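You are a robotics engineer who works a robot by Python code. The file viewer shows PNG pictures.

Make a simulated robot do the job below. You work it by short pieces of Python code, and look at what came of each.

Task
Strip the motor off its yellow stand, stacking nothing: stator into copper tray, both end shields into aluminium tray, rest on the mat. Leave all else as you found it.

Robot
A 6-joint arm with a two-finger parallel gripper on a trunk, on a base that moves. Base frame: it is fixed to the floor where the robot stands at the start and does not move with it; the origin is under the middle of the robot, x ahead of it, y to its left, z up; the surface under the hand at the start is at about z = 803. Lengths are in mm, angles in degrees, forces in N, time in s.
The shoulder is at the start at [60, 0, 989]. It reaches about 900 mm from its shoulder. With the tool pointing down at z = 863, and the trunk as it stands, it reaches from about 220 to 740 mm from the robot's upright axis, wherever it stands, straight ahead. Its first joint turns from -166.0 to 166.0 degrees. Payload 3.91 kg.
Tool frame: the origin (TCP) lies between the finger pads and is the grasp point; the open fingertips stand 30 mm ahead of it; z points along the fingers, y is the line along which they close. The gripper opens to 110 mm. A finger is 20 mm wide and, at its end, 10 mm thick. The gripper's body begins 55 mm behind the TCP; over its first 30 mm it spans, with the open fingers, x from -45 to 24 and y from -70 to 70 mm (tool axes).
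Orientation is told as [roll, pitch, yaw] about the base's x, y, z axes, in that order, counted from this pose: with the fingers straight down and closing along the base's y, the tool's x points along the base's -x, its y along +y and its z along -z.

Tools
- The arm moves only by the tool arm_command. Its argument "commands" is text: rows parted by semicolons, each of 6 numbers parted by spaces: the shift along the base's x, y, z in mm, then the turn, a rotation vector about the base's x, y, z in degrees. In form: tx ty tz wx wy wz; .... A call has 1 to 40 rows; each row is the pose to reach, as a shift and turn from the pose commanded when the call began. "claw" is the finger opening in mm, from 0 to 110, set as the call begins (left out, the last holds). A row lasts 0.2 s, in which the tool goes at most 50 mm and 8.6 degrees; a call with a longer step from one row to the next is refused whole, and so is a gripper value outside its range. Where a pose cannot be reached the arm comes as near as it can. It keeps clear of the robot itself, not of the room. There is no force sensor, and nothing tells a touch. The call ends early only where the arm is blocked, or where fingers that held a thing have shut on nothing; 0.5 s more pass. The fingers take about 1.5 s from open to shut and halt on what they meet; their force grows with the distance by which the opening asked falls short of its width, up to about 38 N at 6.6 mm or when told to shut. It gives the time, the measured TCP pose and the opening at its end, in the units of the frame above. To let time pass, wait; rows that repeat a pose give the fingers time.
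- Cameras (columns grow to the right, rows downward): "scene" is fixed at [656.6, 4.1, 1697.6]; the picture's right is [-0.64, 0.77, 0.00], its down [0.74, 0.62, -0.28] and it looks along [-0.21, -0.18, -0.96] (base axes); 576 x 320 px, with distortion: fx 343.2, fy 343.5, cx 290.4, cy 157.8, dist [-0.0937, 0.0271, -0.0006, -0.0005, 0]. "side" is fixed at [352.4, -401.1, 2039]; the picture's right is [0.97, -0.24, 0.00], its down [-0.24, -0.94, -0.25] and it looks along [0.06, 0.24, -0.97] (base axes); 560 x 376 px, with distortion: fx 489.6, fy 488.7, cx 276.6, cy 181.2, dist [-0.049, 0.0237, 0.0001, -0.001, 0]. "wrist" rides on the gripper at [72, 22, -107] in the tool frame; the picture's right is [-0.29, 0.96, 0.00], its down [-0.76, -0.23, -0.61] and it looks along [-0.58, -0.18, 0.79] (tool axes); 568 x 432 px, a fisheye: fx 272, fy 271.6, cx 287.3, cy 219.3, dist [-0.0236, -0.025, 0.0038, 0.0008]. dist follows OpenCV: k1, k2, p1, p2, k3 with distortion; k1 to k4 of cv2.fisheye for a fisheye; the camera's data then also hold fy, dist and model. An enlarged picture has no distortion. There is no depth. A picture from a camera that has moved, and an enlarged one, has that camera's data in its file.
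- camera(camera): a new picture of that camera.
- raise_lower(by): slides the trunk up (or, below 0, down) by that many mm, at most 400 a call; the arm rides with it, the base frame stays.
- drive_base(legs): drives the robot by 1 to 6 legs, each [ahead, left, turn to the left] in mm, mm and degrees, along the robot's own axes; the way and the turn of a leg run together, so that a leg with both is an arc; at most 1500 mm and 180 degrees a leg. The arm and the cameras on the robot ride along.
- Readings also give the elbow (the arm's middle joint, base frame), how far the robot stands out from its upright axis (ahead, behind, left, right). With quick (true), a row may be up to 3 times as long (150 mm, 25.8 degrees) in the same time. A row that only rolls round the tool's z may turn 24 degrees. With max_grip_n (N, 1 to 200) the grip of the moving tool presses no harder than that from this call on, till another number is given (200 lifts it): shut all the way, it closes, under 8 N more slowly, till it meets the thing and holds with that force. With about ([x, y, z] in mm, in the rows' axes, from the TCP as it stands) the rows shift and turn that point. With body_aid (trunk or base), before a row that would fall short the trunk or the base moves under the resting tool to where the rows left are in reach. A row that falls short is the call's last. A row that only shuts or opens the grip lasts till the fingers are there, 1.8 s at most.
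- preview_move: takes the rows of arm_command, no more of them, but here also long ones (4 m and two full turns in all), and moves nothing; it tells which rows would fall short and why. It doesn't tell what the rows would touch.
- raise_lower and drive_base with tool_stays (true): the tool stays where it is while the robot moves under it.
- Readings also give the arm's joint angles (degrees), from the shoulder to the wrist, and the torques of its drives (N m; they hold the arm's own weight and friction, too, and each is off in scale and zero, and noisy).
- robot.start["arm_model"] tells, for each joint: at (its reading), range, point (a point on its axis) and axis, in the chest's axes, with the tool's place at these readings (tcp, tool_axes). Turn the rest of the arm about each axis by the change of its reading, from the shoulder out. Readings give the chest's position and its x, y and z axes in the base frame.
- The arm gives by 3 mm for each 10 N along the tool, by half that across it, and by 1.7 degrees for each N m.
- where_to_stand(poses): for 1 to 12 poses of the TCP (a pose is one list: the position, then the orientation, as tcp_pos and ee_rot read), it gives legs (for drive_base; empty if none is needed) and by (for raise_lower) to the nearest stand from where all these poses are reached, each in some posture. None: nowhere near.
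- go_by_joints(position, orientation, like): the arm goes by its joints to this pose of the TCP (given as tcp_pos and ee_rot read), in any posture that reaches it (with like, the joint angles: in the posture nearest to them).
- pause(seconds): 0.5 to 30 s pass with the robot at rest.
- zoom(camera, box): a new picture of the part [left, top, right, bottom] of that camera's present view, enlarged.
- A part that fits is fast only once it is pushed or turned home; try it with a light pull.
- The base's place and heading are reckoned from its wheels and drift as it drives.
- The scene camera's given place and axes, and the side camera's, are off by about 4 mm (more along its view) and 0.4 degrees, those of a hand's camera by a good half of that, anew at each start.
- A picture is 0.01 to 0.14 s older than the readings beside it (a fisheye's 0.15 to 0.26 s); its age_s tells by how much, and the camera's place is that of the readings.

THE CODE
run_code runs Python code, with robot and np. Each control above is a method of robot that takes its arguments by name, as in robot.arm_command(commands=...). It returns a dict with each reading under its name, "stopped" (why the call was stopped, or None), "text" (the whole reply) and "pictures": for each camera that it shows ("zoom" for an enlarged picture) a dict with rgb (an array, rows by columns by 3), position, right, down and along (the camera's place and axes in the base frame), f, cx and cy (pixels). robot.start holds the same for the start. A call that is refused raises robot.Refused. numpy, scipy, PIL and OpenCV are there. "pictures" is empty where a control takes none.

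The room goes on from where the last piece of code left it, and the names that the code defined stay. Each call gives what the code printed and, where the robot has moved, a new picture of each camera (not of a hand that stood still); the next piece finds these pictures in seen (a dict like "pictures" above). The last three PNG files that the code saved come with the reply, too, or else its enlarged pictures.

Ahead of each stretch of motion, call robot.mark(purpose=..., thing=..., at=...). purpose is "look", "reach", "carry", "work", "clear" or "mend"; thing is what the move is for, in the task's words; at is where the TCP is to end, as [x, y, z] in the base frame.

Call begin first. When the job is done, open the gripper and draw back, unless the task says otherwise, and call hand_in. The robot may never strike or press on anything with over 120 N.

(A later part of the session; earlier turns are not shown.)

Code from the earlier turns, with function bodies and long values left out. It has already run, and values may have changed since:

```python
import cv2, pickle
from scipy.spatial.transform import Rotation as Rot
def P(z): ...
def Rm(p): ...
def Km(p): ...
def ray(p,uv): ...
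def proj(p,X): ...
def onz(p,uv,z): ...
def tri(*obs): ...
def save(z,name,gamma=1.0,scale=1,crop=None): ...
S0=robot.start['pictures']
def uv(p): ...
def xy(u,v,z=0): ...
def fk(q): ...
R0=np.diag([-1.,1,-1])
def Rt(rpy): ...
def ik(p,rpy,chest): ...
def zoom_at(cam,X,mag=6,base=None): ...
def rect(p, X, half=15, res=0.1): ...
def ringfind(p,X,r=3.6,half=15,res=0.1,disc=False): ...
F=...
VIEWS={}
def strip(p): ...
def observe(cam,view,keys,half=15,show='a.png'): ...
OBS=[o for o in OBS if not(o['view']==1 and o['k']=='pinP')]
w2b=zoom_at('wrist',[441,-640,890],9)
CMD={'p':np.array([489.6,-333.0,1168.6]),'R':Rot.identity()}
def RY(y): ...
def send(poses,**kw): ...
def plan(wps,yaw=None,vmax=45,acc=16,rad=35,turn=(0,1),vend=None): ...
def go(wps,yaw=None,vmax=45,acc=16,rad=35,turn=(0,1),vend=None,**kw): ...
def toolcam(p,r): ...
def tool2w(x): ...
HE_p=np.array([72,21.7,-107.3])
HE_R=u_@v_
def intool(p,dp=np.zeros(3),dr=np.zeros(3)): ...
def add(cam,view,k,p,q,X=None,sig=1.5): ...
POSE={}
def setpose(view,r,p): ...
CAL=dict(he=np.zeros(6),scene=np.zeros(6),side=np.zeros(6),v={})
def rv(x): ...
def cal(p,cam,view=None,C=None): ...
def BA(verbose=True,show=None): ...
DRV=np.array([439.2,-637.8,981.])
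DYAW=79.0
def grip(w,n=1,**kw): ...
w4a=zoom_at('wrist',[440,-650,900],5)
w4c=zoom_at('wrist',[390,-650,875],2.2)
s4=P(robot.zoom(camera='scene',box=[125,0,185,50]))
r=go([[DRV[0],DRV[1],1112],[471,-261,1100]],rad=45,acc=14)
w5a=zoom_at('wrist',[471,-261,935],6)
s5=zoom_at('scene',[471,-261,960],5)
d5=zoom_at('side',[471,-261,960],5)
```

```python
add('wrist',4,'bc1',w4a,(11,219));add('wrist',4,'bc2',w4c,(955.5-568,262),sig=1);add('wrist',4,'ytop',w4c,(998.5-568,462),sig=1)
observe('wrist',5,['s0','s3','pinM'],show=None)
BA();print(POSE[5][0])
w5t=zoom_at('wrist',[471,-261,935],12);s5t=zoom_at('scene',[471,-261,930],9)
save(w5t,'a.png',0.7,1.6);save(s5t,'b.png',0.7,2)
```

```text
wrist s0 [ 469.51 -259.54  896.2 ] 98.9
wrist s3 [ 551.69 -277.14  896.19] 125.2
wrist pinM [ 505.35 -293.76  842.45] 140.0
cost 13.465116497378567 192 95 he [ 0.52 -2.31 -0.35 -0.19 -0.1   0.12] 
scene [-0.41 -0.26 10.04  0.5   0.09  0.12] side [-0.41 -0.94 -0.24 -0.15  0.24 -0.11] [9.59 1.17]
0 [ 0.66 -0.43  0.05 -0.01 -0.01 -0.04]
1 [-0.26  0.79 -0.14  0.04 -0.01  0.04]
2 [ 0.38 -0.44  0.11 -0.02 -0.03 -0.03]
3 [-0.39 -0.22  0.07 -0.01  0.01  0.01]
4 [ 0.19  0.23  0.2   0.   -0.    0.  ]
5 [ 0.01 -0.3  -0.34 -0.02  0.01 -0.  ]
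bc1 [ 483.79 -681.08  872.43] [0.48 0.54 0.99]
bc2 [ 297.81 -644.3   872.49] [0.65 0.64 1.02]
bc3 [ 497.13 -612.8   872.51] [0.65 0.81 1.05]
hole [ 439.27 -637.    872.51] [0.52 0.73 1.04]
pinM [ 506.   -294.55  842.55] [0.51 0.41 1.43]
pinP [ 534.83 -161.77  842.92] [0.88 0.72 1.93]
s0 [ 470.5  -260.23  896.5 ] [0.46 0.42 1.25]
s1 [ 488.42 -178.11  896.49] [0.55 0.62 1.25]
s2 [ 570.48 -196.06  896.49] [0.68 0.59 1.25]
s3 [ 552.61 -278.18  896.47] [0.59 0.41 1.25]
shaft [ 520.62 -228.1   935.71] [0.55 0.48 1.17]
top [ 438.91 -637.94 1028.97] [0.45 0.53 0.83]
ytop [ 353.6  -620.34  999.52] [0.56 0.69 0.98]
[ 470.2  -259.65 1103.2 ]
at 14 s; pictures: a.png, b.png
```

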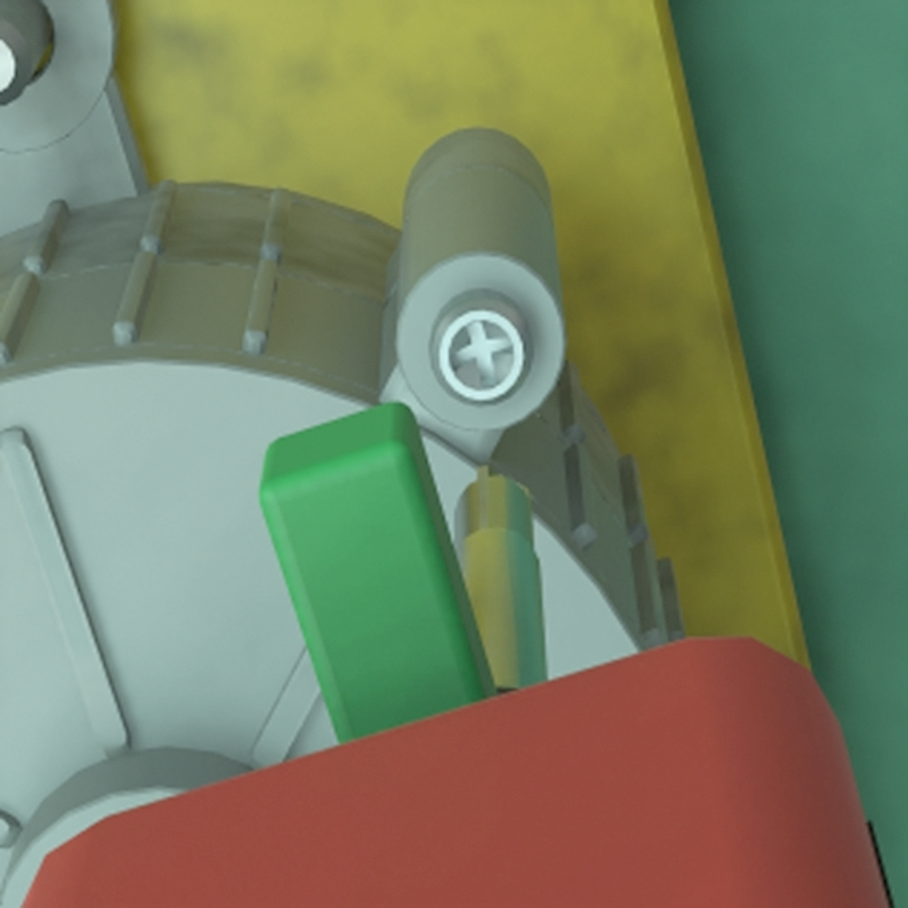

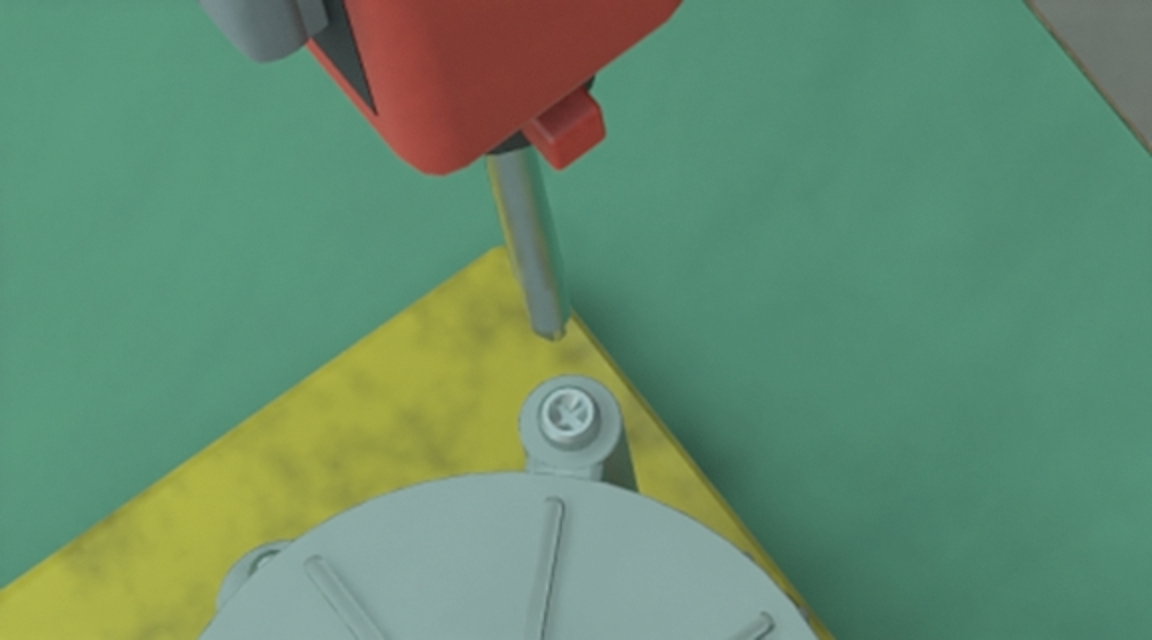

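```python
cw=cal(w5t,'wrist',5);cs=cal(s5t,'scene')
def vpose(v):
    d=CAL['v'].get(v,np.zeros(6));return POSE[v][0]+d[:3],rv(d[3:])@POSE[v][1]
t,R=vpose(5)
for a,b in [((493,512),(548,314)),((492,501),(550,321))]:
    X,e=tri((cw,np.array(a)/1.6),(cs,np.array(b)/2));print(X,e,R.T@(X-t))
print('screw',tri((cw,np.array((481.5,356))/1.6),(cs,np.array((568.5,411))/2)))
save(w5t,'a.png',0.8,8,crop=(265,275,355,365));save(s5t,'b.png',0.8,12,crop=(250,130,305,185))
```

```text
[ 470.77 -258.33  936.93] [0.12 0.12] [ -1.73   0.13 165.93]
[ 470.75 -258.38  934.2 ] [0.07 0.07] [ -1.67   0.15 168.66]
screw (array([ 470.39, -260.06,  896.44]), array([0.06, 0.06]))
at 14 s; pictures: a.png, b.png
```

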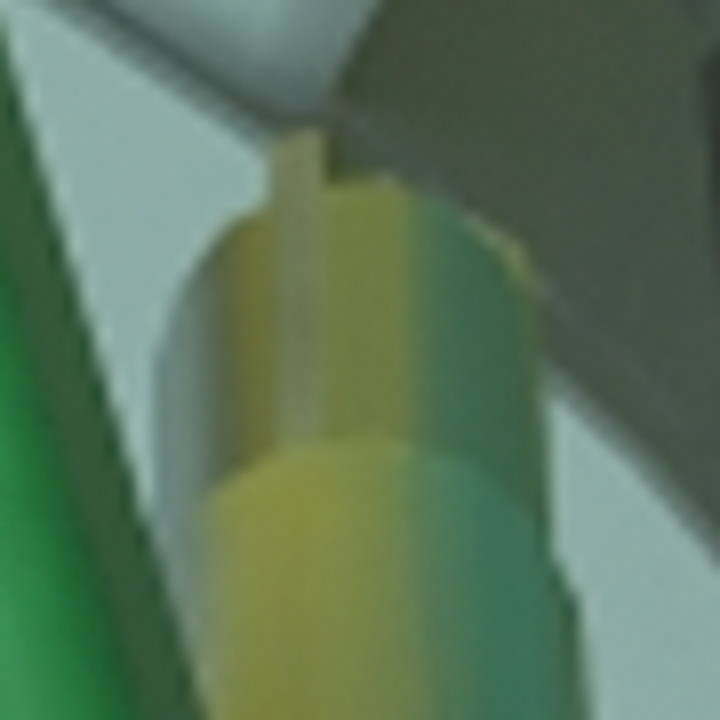

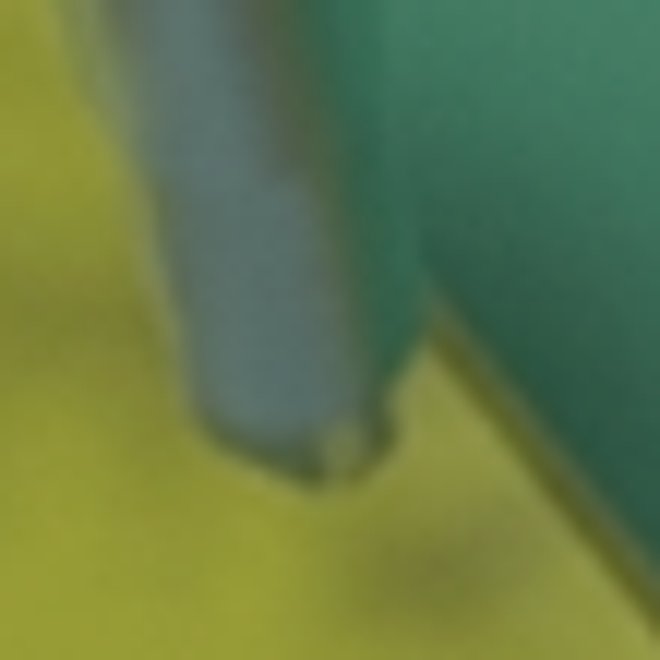

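```python
TIP=np.array([-1.7,0.15,168.7])
tgt=CMD['p']+[-0.35,-1.7,-34]
robot.mark(purpose='reach',thing='first screw',at=list(tgt))
r=go([tgt],vmax=20,acc=10,vend=5)
NV=[5]
def look(r,X,wm=12,sm=9,name='a.png'):
    NV[0]+=1;v=NV[0];VIEWS[v]=r
    w=zoom_at('wrist',X,wm);setpose(v,r,w);s=zoom_at('scene',X,sm)
    a=cv2.resize(w['rgb'][142:426,142:426],None,fx=3,fy=3,interpolation=cv2.INTER_CUBIC);b=cv2.resize(s['rgb'][54:267,182:395],None,fx=4,fy=4,interpolation=cv2.INTER_CUBIC)
    save(np.hstack([a,b]),name,0.75);print('view',v,POSE[v][0],Rot.from_matrix(POSE[v][1]@R0).as_euler('xyz',degrees=True))
    return cal(w,'wrist',v),cal(s,'scene')
def qw(x,y): return np.array([(x+.5)/3-.5+142,(y+.5)/3-.5+142])
def qs(x,y): return np.array([(x-852+.5)/4-.5+182,(y+.5)/4-.5+54])
cw,cs=look(r,F['s0']+[0,0,10])
```

```text
rows 4 cmd [ 470.65 -262.7  1066.  ] tcp [471.0, -263.3, 1068.1] [0.1, -0.1, 79.1] grip 41.9 tq [0.26, -13.15, 0.0, -6.35, 0.0, -0.22, -0.08] trunk [-529.0, 61.0] t 14.9  
view 6 [ 470.2  -263.11 1067.74] [ 0.13 -0.14 79.1 ]
at 15 s; pictures: scene, wrist, side, a.png
```

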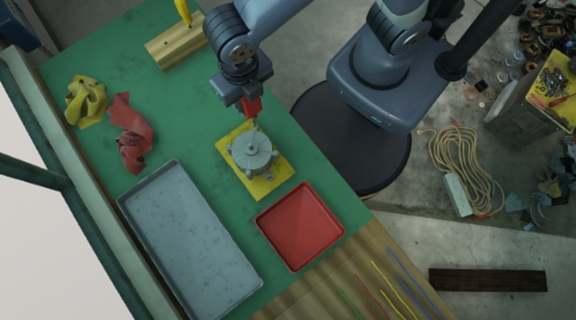

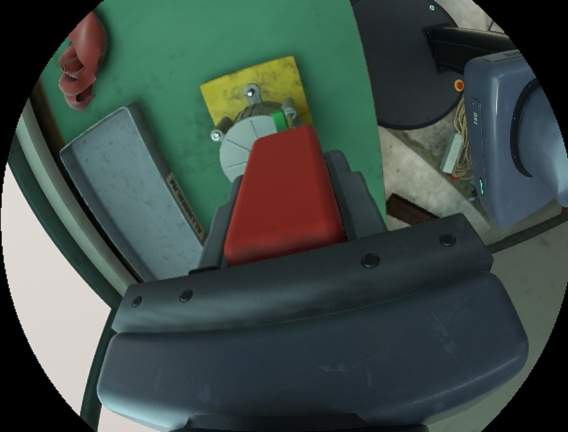

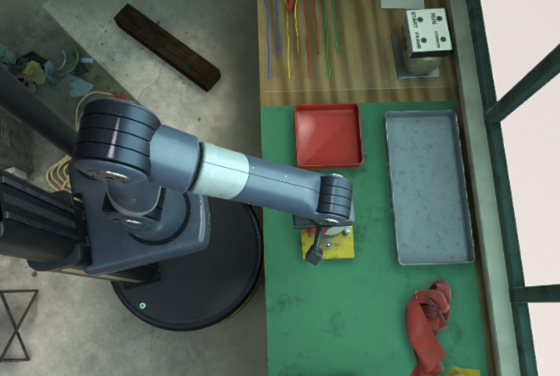

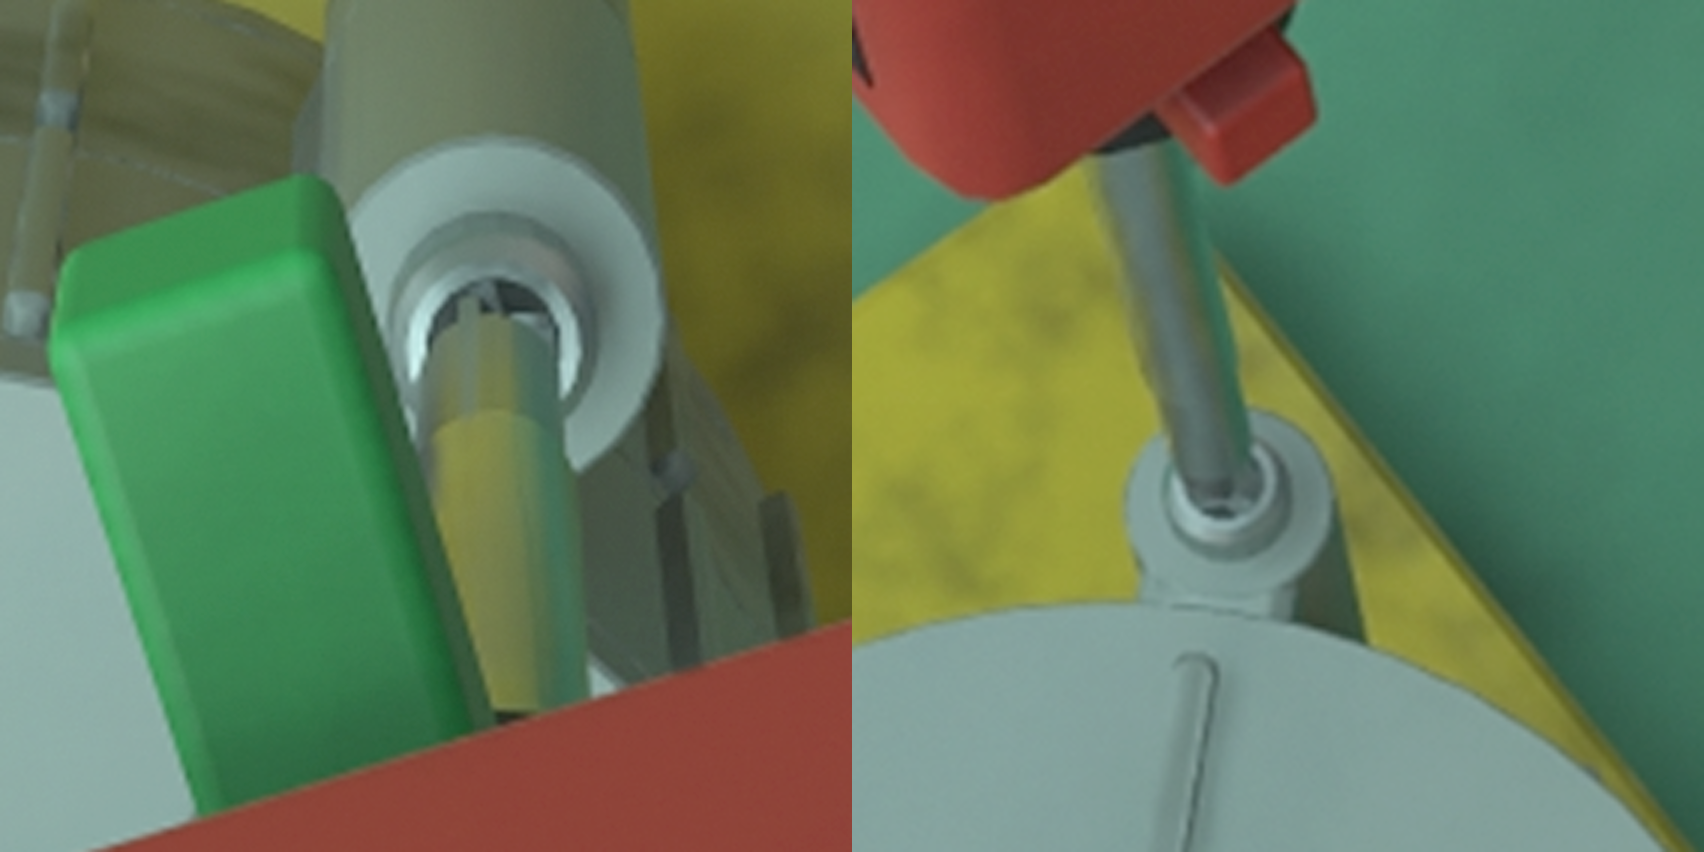

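```python
print(tri((cw,qw(489,362)),(cs,qs(1217,474))),tri((cw,qw(492,347)),(cs,qs(1221,486))))
tgt=CMD['p']+[-0.2,0,-9.5]
robot.mark(purpose='work',thing='first screw',at=list(tgt))
r=go([tgt],vmax=4,acc=4,vend=3)
cw,cs=look(r,F['s0']+[0,0,10])
```

```text
(array([ 470.28, -260.54,  897.45]), array([0.2, 0.2])) (array([ 470.2 , -260.46,  895.13]), array([0.25, 0.25]))
rows 3 cmd [ 470.45 -262.7  1056.5 ] tcp [470.2, -262.1, 1068.1] [0.1, -0.2, 79.1] grip 41.9 tq [0.11, -4.97, -0.1, -1.08, -0.17, -0.53, -0.09] trunk [-529.0, 61.0] t 15.7  
view 7 [ 470.48 -262.4  1068.16] [ 0.07 -0.23 79.1 ]
at 18 s; pictures: scene, wrist, side, a.png
```

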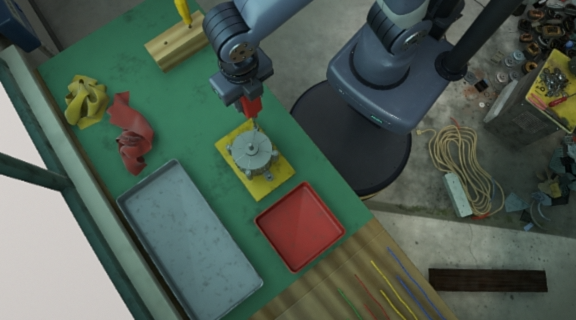

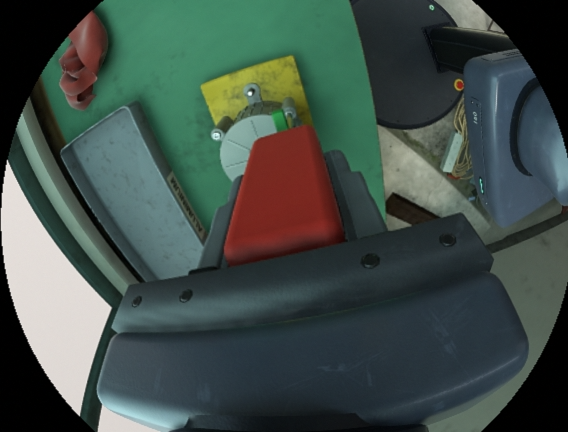

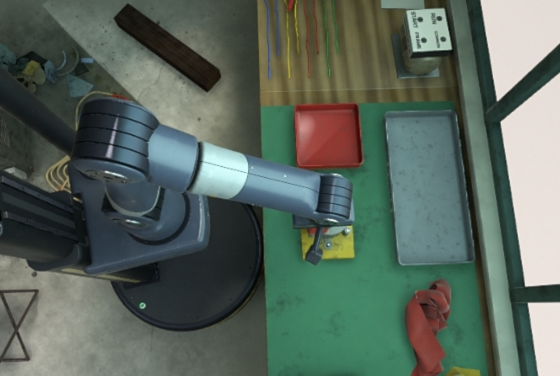

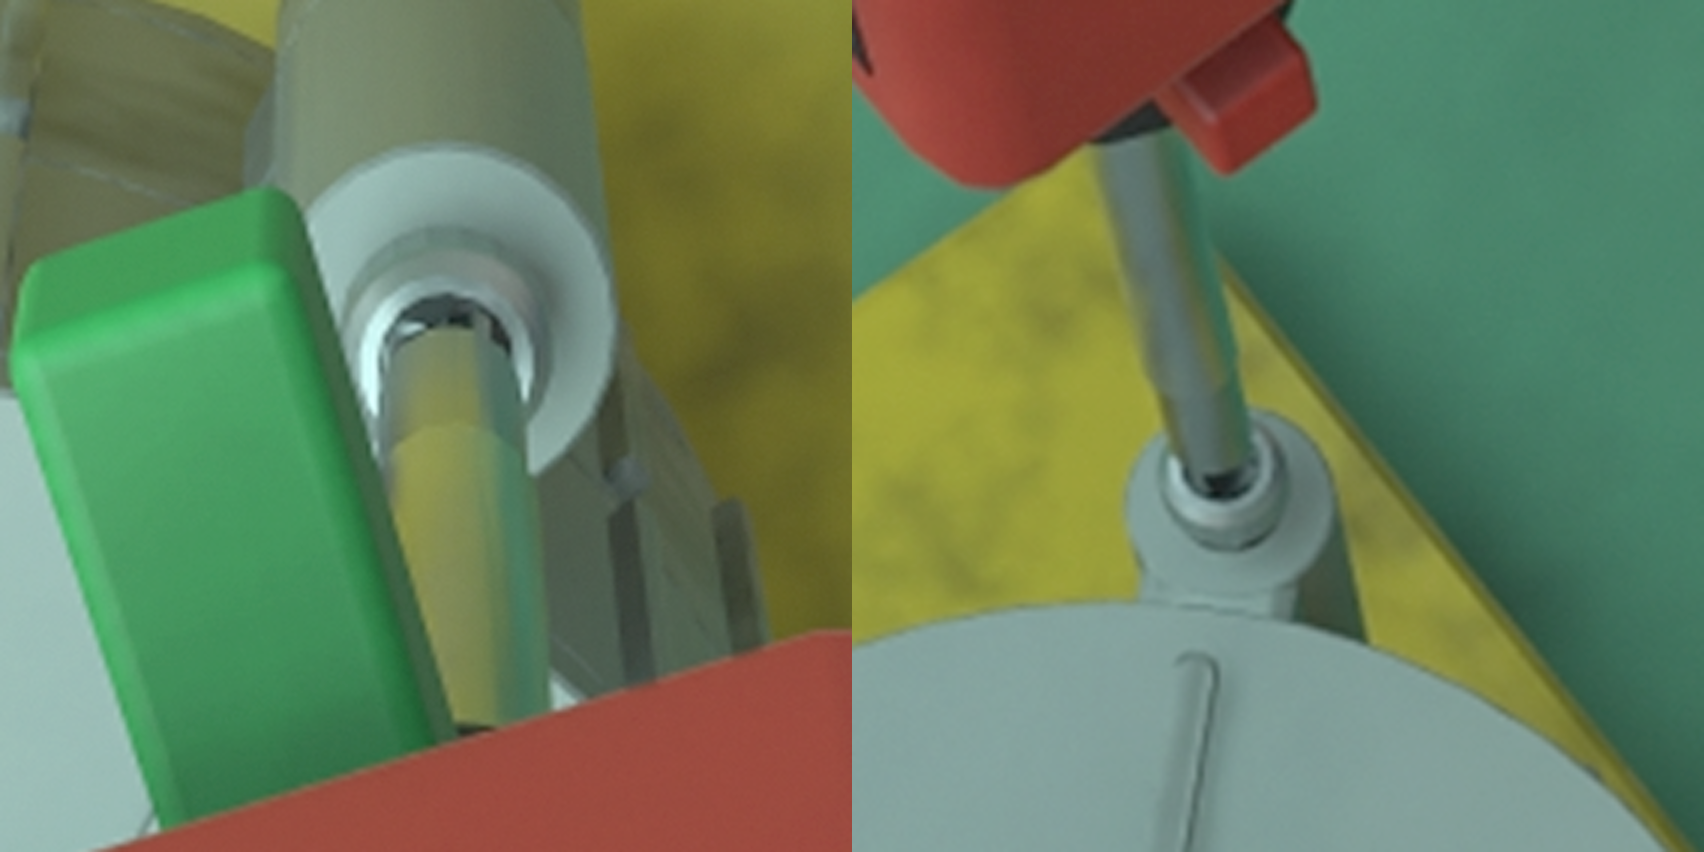

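```python
def tcp_of(p):
    R=Rm(p).T@HE_R;return p['position']-R@HE_p
print(tcp_of(seen['wrist']))
z=robot.zoom(camera='wrist',box=[266,95,314,143]);print(z['text'],{k:v for k,v in z.items() if k not in('pictures','text')},tcp_of(P(z)))
s=zoom_at('scene',F['s0']+[0,0,10],9,S0['scene'])
def pair(w,s,name='a.png'):
    a=cv2.resize(w['rgb'][142:426,142:426],None,fx=3,fy=3,interpolation=cv2.INTER_CUBIC);b=cv2.resize(s['rgb'][54:267,182:395],None,fx=4,fy=4,interpolation=cv2.INTER_CUBIC)
    save(np.hstack([a,b]),name,0.75)
pair(P(z),s)
```

```text
[ 469.67 -261.53 1070.54]
7.79 times; it has an f, cx and cy of its own {'stopped': None, '7.79 times; it has an f, cx and cy of its own': ''} [ 469.8  -261.66 1070.47]
at 22 s; pictures: a.png
```

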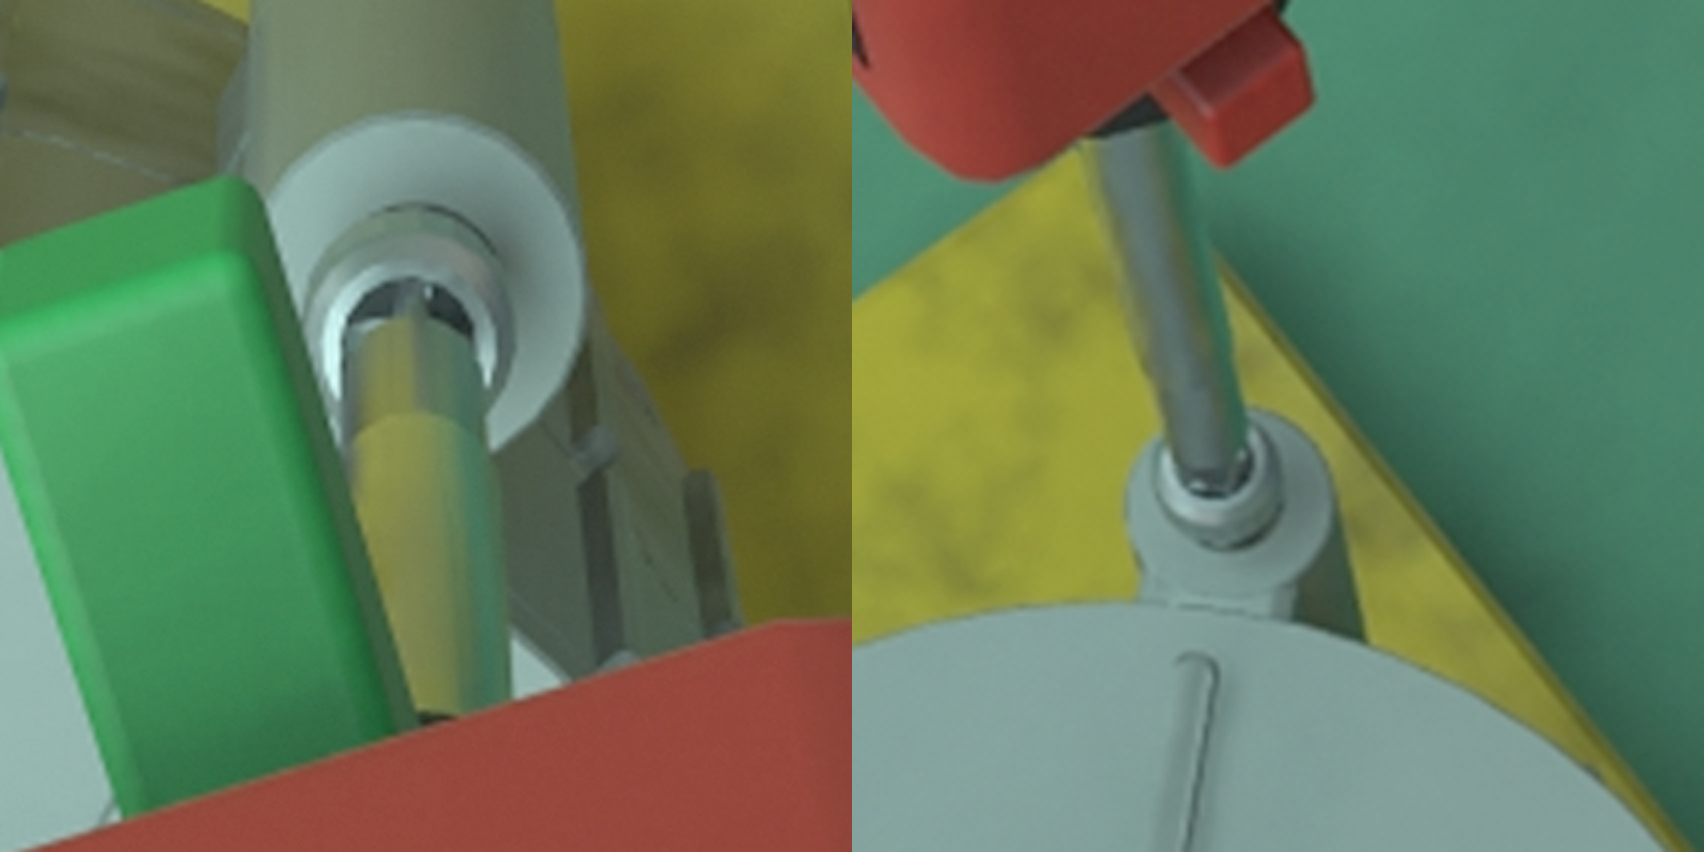

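```python
WB=[266,95,314,143]
za=P(robot.zoom(camera='wrist',box=WB));zb=P(robot.zoom(camera='wrist',box=WB));print(tcp_of(za),tcp_of(zb))
S0CMD=CMD['p'].copy()
tgt=np.array([CMD['p'][0],CMD['p'][1],1086])
robot.mark(purpose='clear',thing='first screw',at=list(tgt))
r=go([tgt],vmax=12,acc=8,vend=8)
save(np.hstack([za['rgb'][142:426,142:426],zb['rgb'][142:426,142:426]]),'b.png',0.75,2.5)
cw,cs=look(r,F['s0']+[0,0,20])
```

```text
[ 469.69 -261.65 1070.48] [ 469.81 -261.66 1070.48]
rows 4 cmd [ 470.45 -262.7  1086.  ] tcp [471.4, -263.3, 1088.3] [0.0, 0.0, 79.1] grip 41.9 tq [0.33, -13.03, 0.15, -6.77, 0.17, 0.17, -0.05] trunk [-529.0, 61.0] t 26.8  
view 8 [ 471.17 -263.26 1087.95] [-0.09 -0.01 79.1 ]
at 27 s; pictures: scene, wrist, side, b.png, a.png
```

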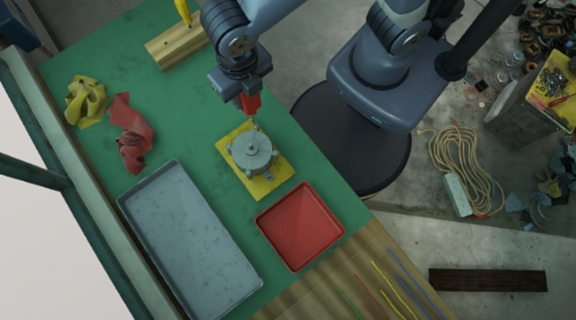

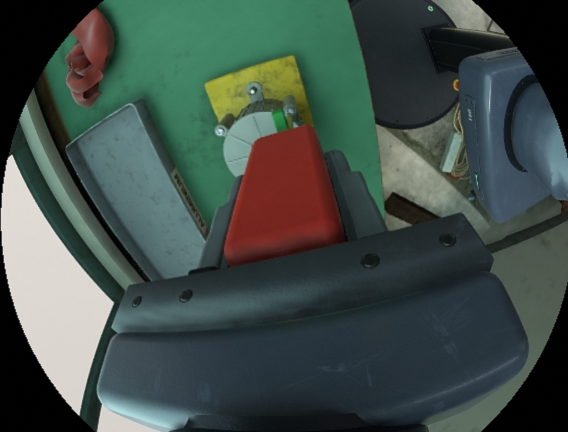

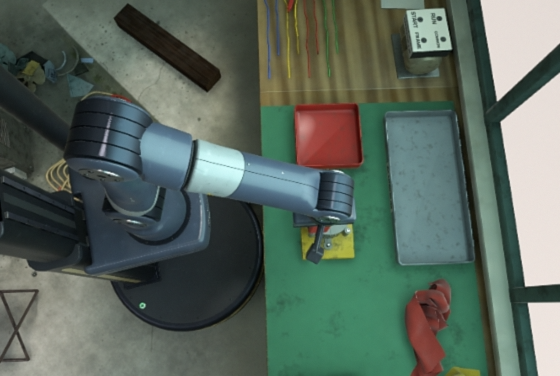

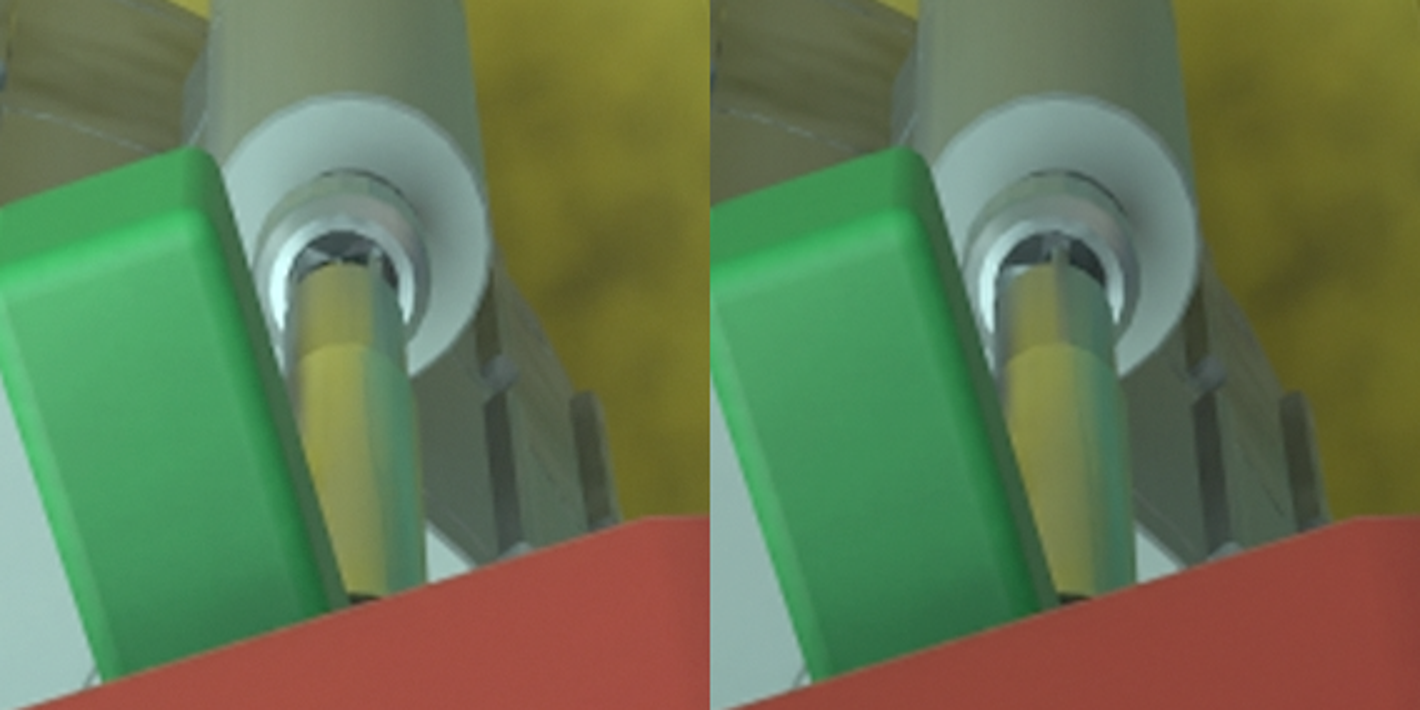

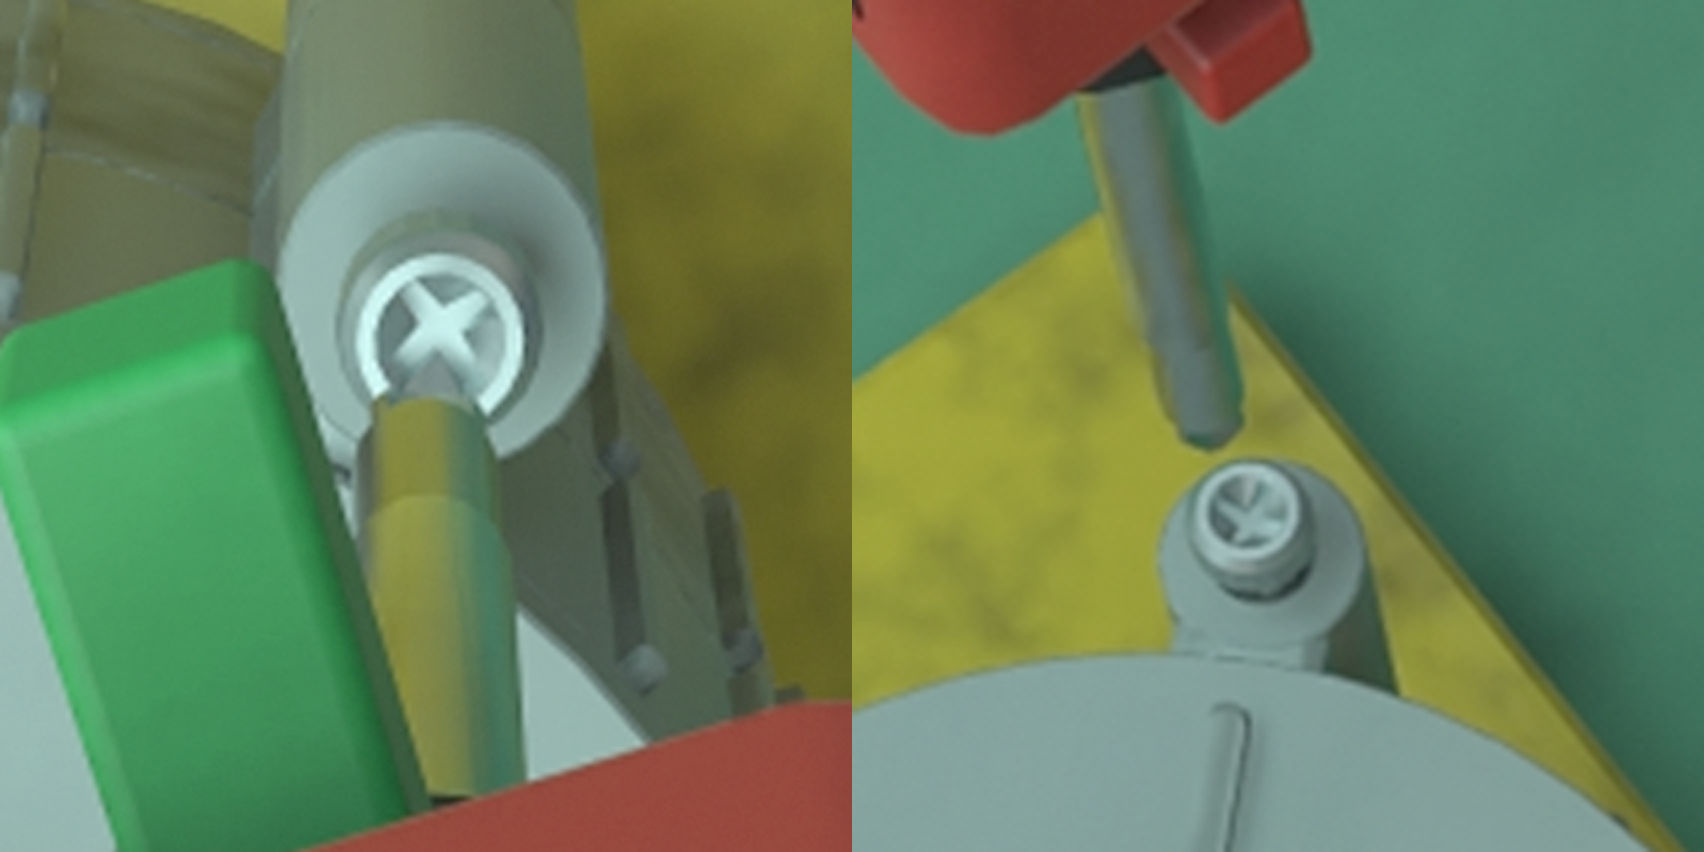

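```python
print(tri((cw,qw(440,339)),(cs,qs(1249,510))))
def over(k,z=1068.,off=(0,-2.4)):
    tgt=np.array([F[k][0]+off[0],F[k][1]+off[1],z])
    return tgt
tgt=over('s1')
robot.mark(purpose='reach',thing='second screw',at=list(tgt))
r=go([tgt+[0,0,20],tgt],vmax=30,acc=12,vend=5,rad=14)
def align(k):
    w=P(robot.zoom(camera='wrist',box=WB));s=zoom_at('scene',F[k]+[0,0,10],9,S0['scene']);pair(w,s)
    NV[0]+=1;v=NV[0];setpose(v,r,w);print('view',v,POSE[v][0],Rot.from_matrix(POSE[v][1]@R0).as_euler('xyz',degrees=True))
    return cal(w,'wrist',v),cal(s,'scene')
cw,cs=align('s1')
```

```text
(array([ 470.73, -260.52,  901.08]), array([0.23, 0.23]))
rows 6 cmd [ 488.42 -180.51 1068.  ] tcp [487.4, -181.2, 1069.3] [0.0, 0.0, 79.1] grip 41.9 tq [0.82, -12.79, 0.06, -6.3, 0.18, 0.04, -0.14] trunk [-529.0, 61.0] t 28.4  
view 9 [ 487.93 -180.72 1069.1 ] [-0.07  0.02 79.1 ]
at 28 s; pictures: scene, wrist, side, a.png
```

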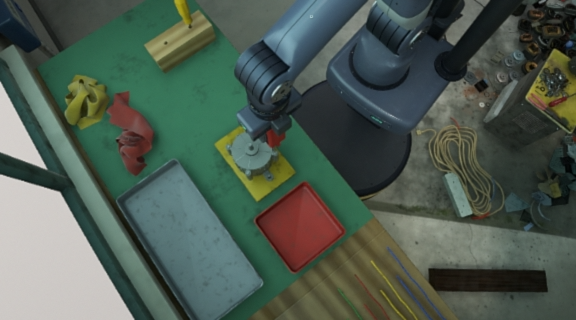

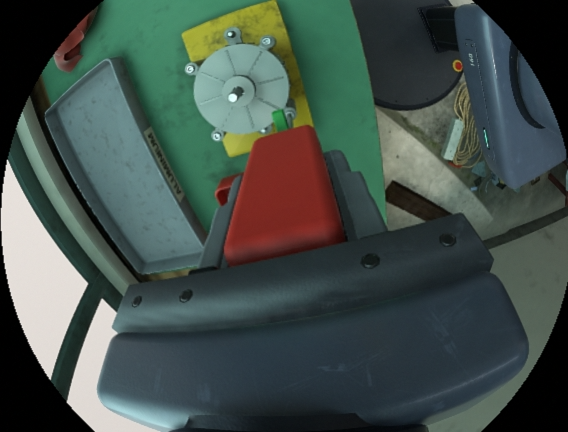

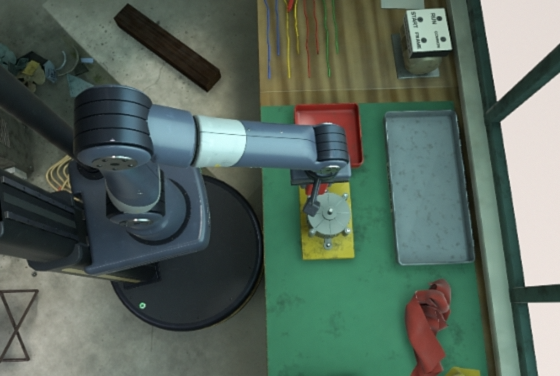

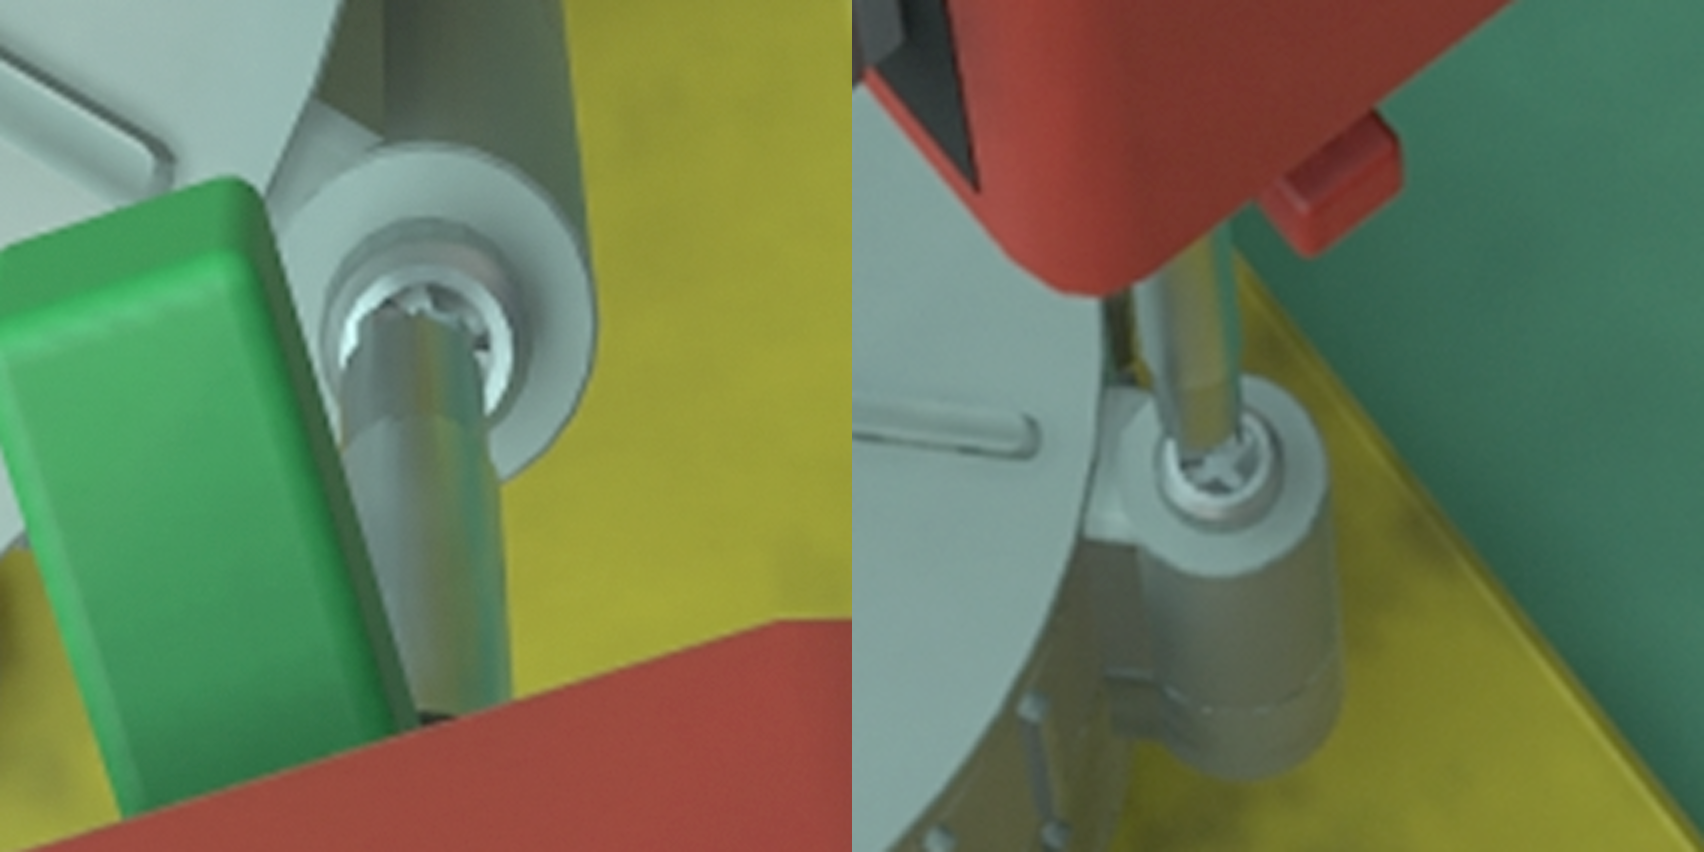

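```python
def corr(cw,ring,k):
    t=POSE[NV[0]][0];a=onz(cw,qw(*ring),896.4);b=onz(cw,qw(410,350),t[2]-169.4);return (a-b)*[1,1,0]
d=corr(cw,(426,352),'s1');print(d)
def unscrew(d,name):
    p=CMD['p']+d;zs=[1065,1061,1058,1057,1057.5,1058,1058.5,1059,1059.5,1060,1060.5,1061,1061]
    robot.mark(purpose='work',thing=name,at=[p[0],p[1],1070])
    return send([(np.array([p[0],p[1],z]),CMD['R']) for z in zs])
def nextscrew(k,name,off):
    tgt=over(k,1068,off)
    robot.mark(purpose='reach',thing=name,at=list(tgt))
    return go([[CMD['p'][0],CMD['p'][1],1092],tgt+[0,0,24],tgt],vmax=30,acc=10,vend=5,rad=14)
r=unscrew(d,'second screw')
if r['tcp_pos'][2]>1068.8 and not r['stopped']:
    r=nextscrew('s2','third screw',(-0.2,-1.7))
    cw,cs=align('s2')
    save(zoom_at('scene',F['s1'],9,S0['scene']),'b.png',0.75,2)
else: cw,cs=align('s1')
```

```text
[-0.17  1.21 -0.  ]
rows 13 cmd [ 488.25 -179.3  1061.  ] tcp [489.0, -178.8, 1071.2] [0.1, 0.2, 79.1] grip 41.9 tq [0.53, -3.67, 0.0, 0.1, 0.36, -0.38, -0.15] trunk [-529.0, 61.0] t 31.0  
rows 7 cmd [ 570.28 -197.76 1068.  ] tcp [571.3, -199.0, 1069.7] [0.0, 0.0, 79.0] grip 41.9 tq [0.38, -17.92, 0.07, -6.74, 0.17, 0.05, -0.12] trunk [-529.0, 61.0] t 33.0  
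view 10 [ 571.17 -198.75 1069.41] [-0.06  0.05 79.08]
at 33 s; pictures: scene, wrist, side, a.png, b.png
```

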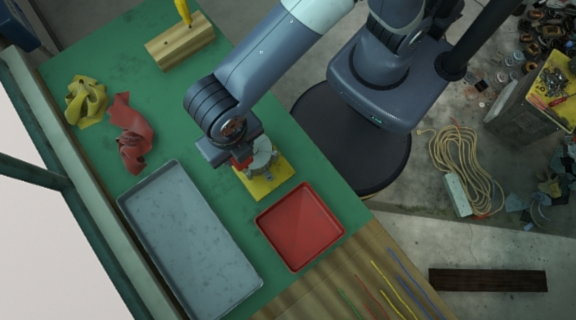

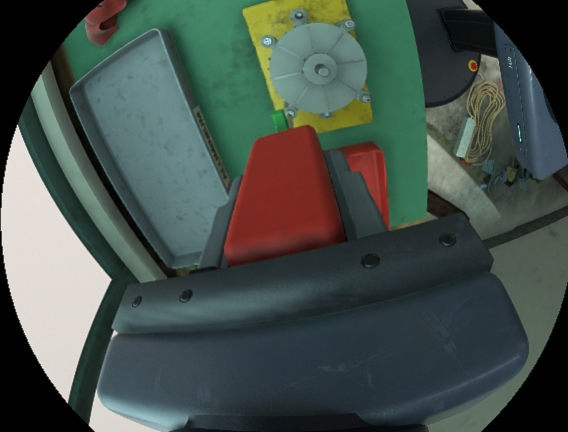

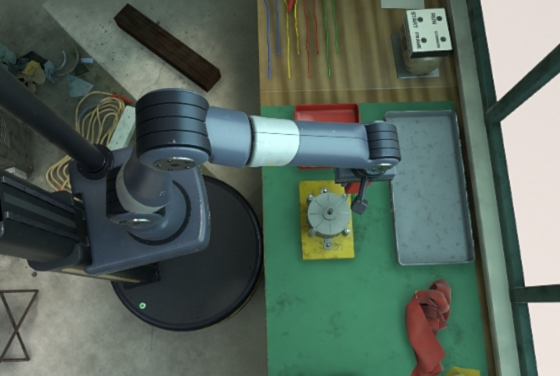

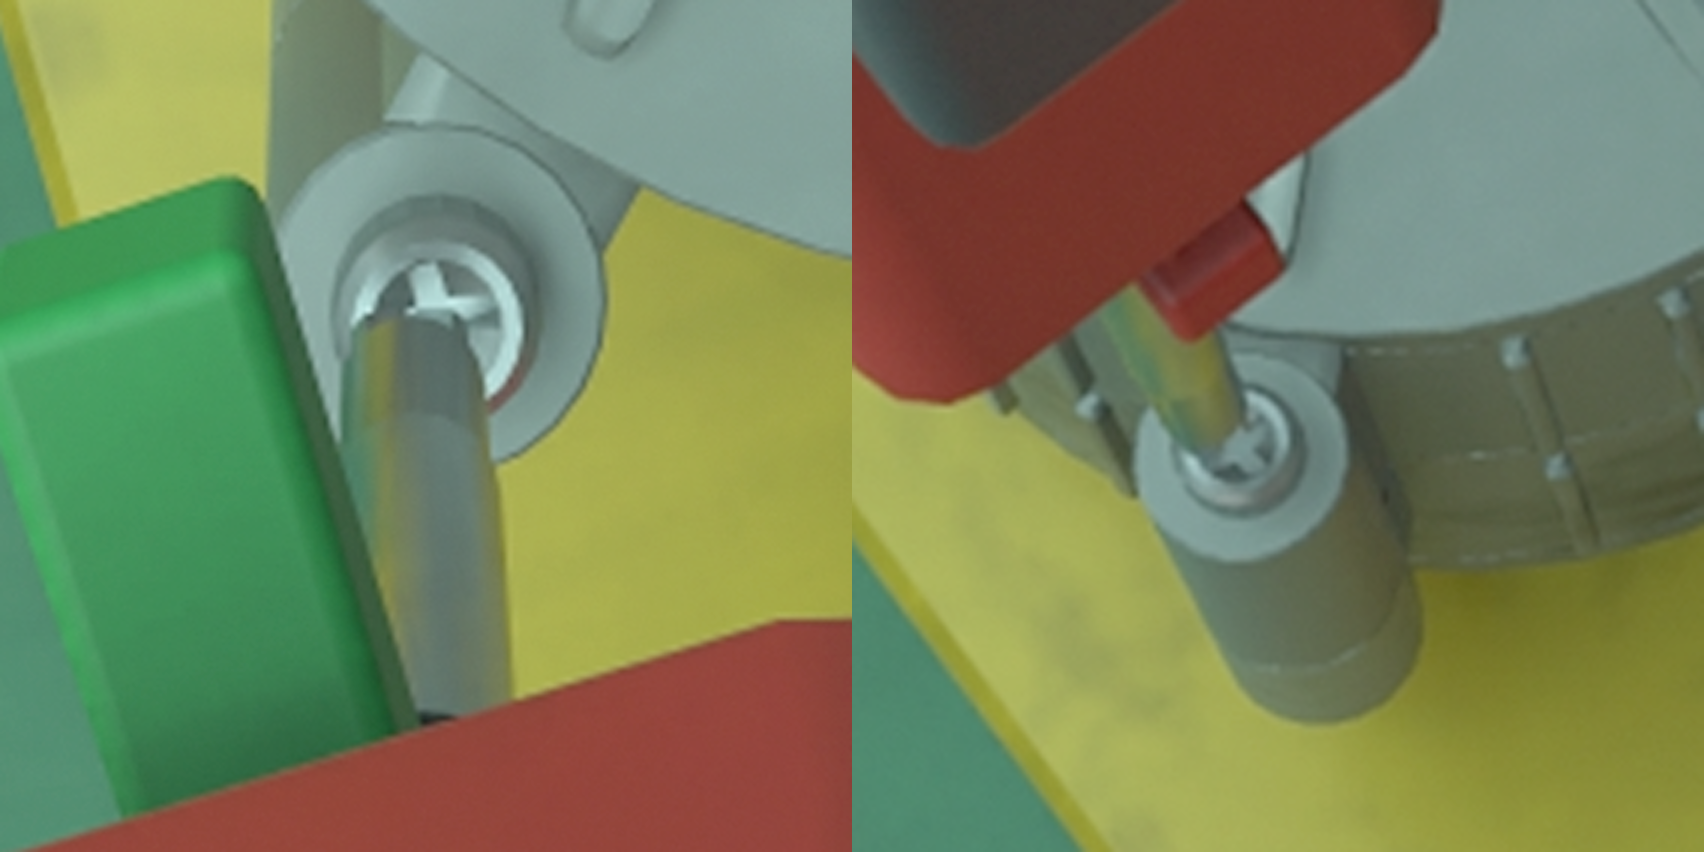

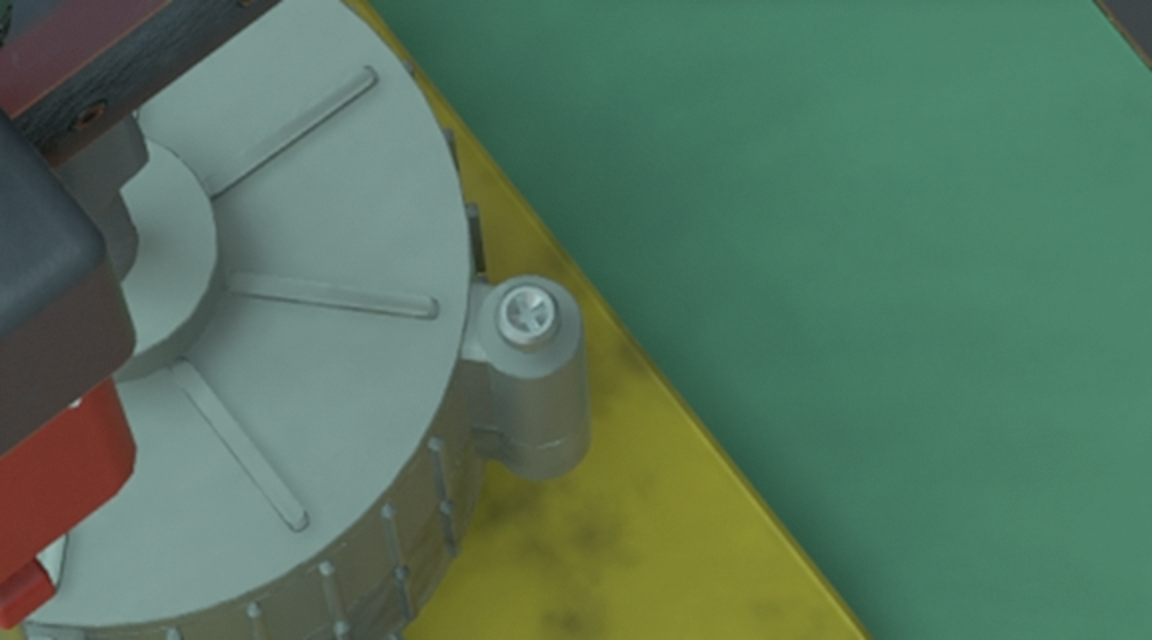

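```python
def rise(k,cams=('scene',),v=None):
    out=[]
    for cam in cams:
        X=F[k]+[0,0,4]
        p=cal(zoom_at(cam,X,9,S0[cam] if cam!='wrist' else None),cam,v or NV[0])
        Y,q,s,im=ringfind(p,X,3.3,half=9);o,dd=ray(p,q)
        tt=np.dot(F[k][:2]-o[:2],dd[:2])/np.dot(dd[:2],dd[:2]);Q=o+tt*dd
        print(k,cam,'rise',round(Q[2]-F[k][2],2),'miss',round(np.linalg.norm(Q[:2]-F[k][:2]),2),round(s));out.append((p,q))
    return out
rise('s1',('scene','side','wrist'));rise('s0',('side','wrist'));rise('s3',('side','wrist'))
d=corr(cw,(436,328),'s2');print(d)
```

```text
s1 scene rise 2.86 miss 0.09 37
s1 side rise 5.19 miss 0.07 121
s1 wrist rise -0.04 miss 0.56 28
s0 side rise 1.56 miss 0.46 89
s0 wrist rise -1.12 miss 0.4 35
s3 side rise 0.67 miss 0.16 121
s3 wrist rise -3.39 miss 0.12 103
[-0.96  0.62 -0.  ]
at 33 s; pictures: 167_zoom.png, 168_zoom.png, 170_zoom.png
```

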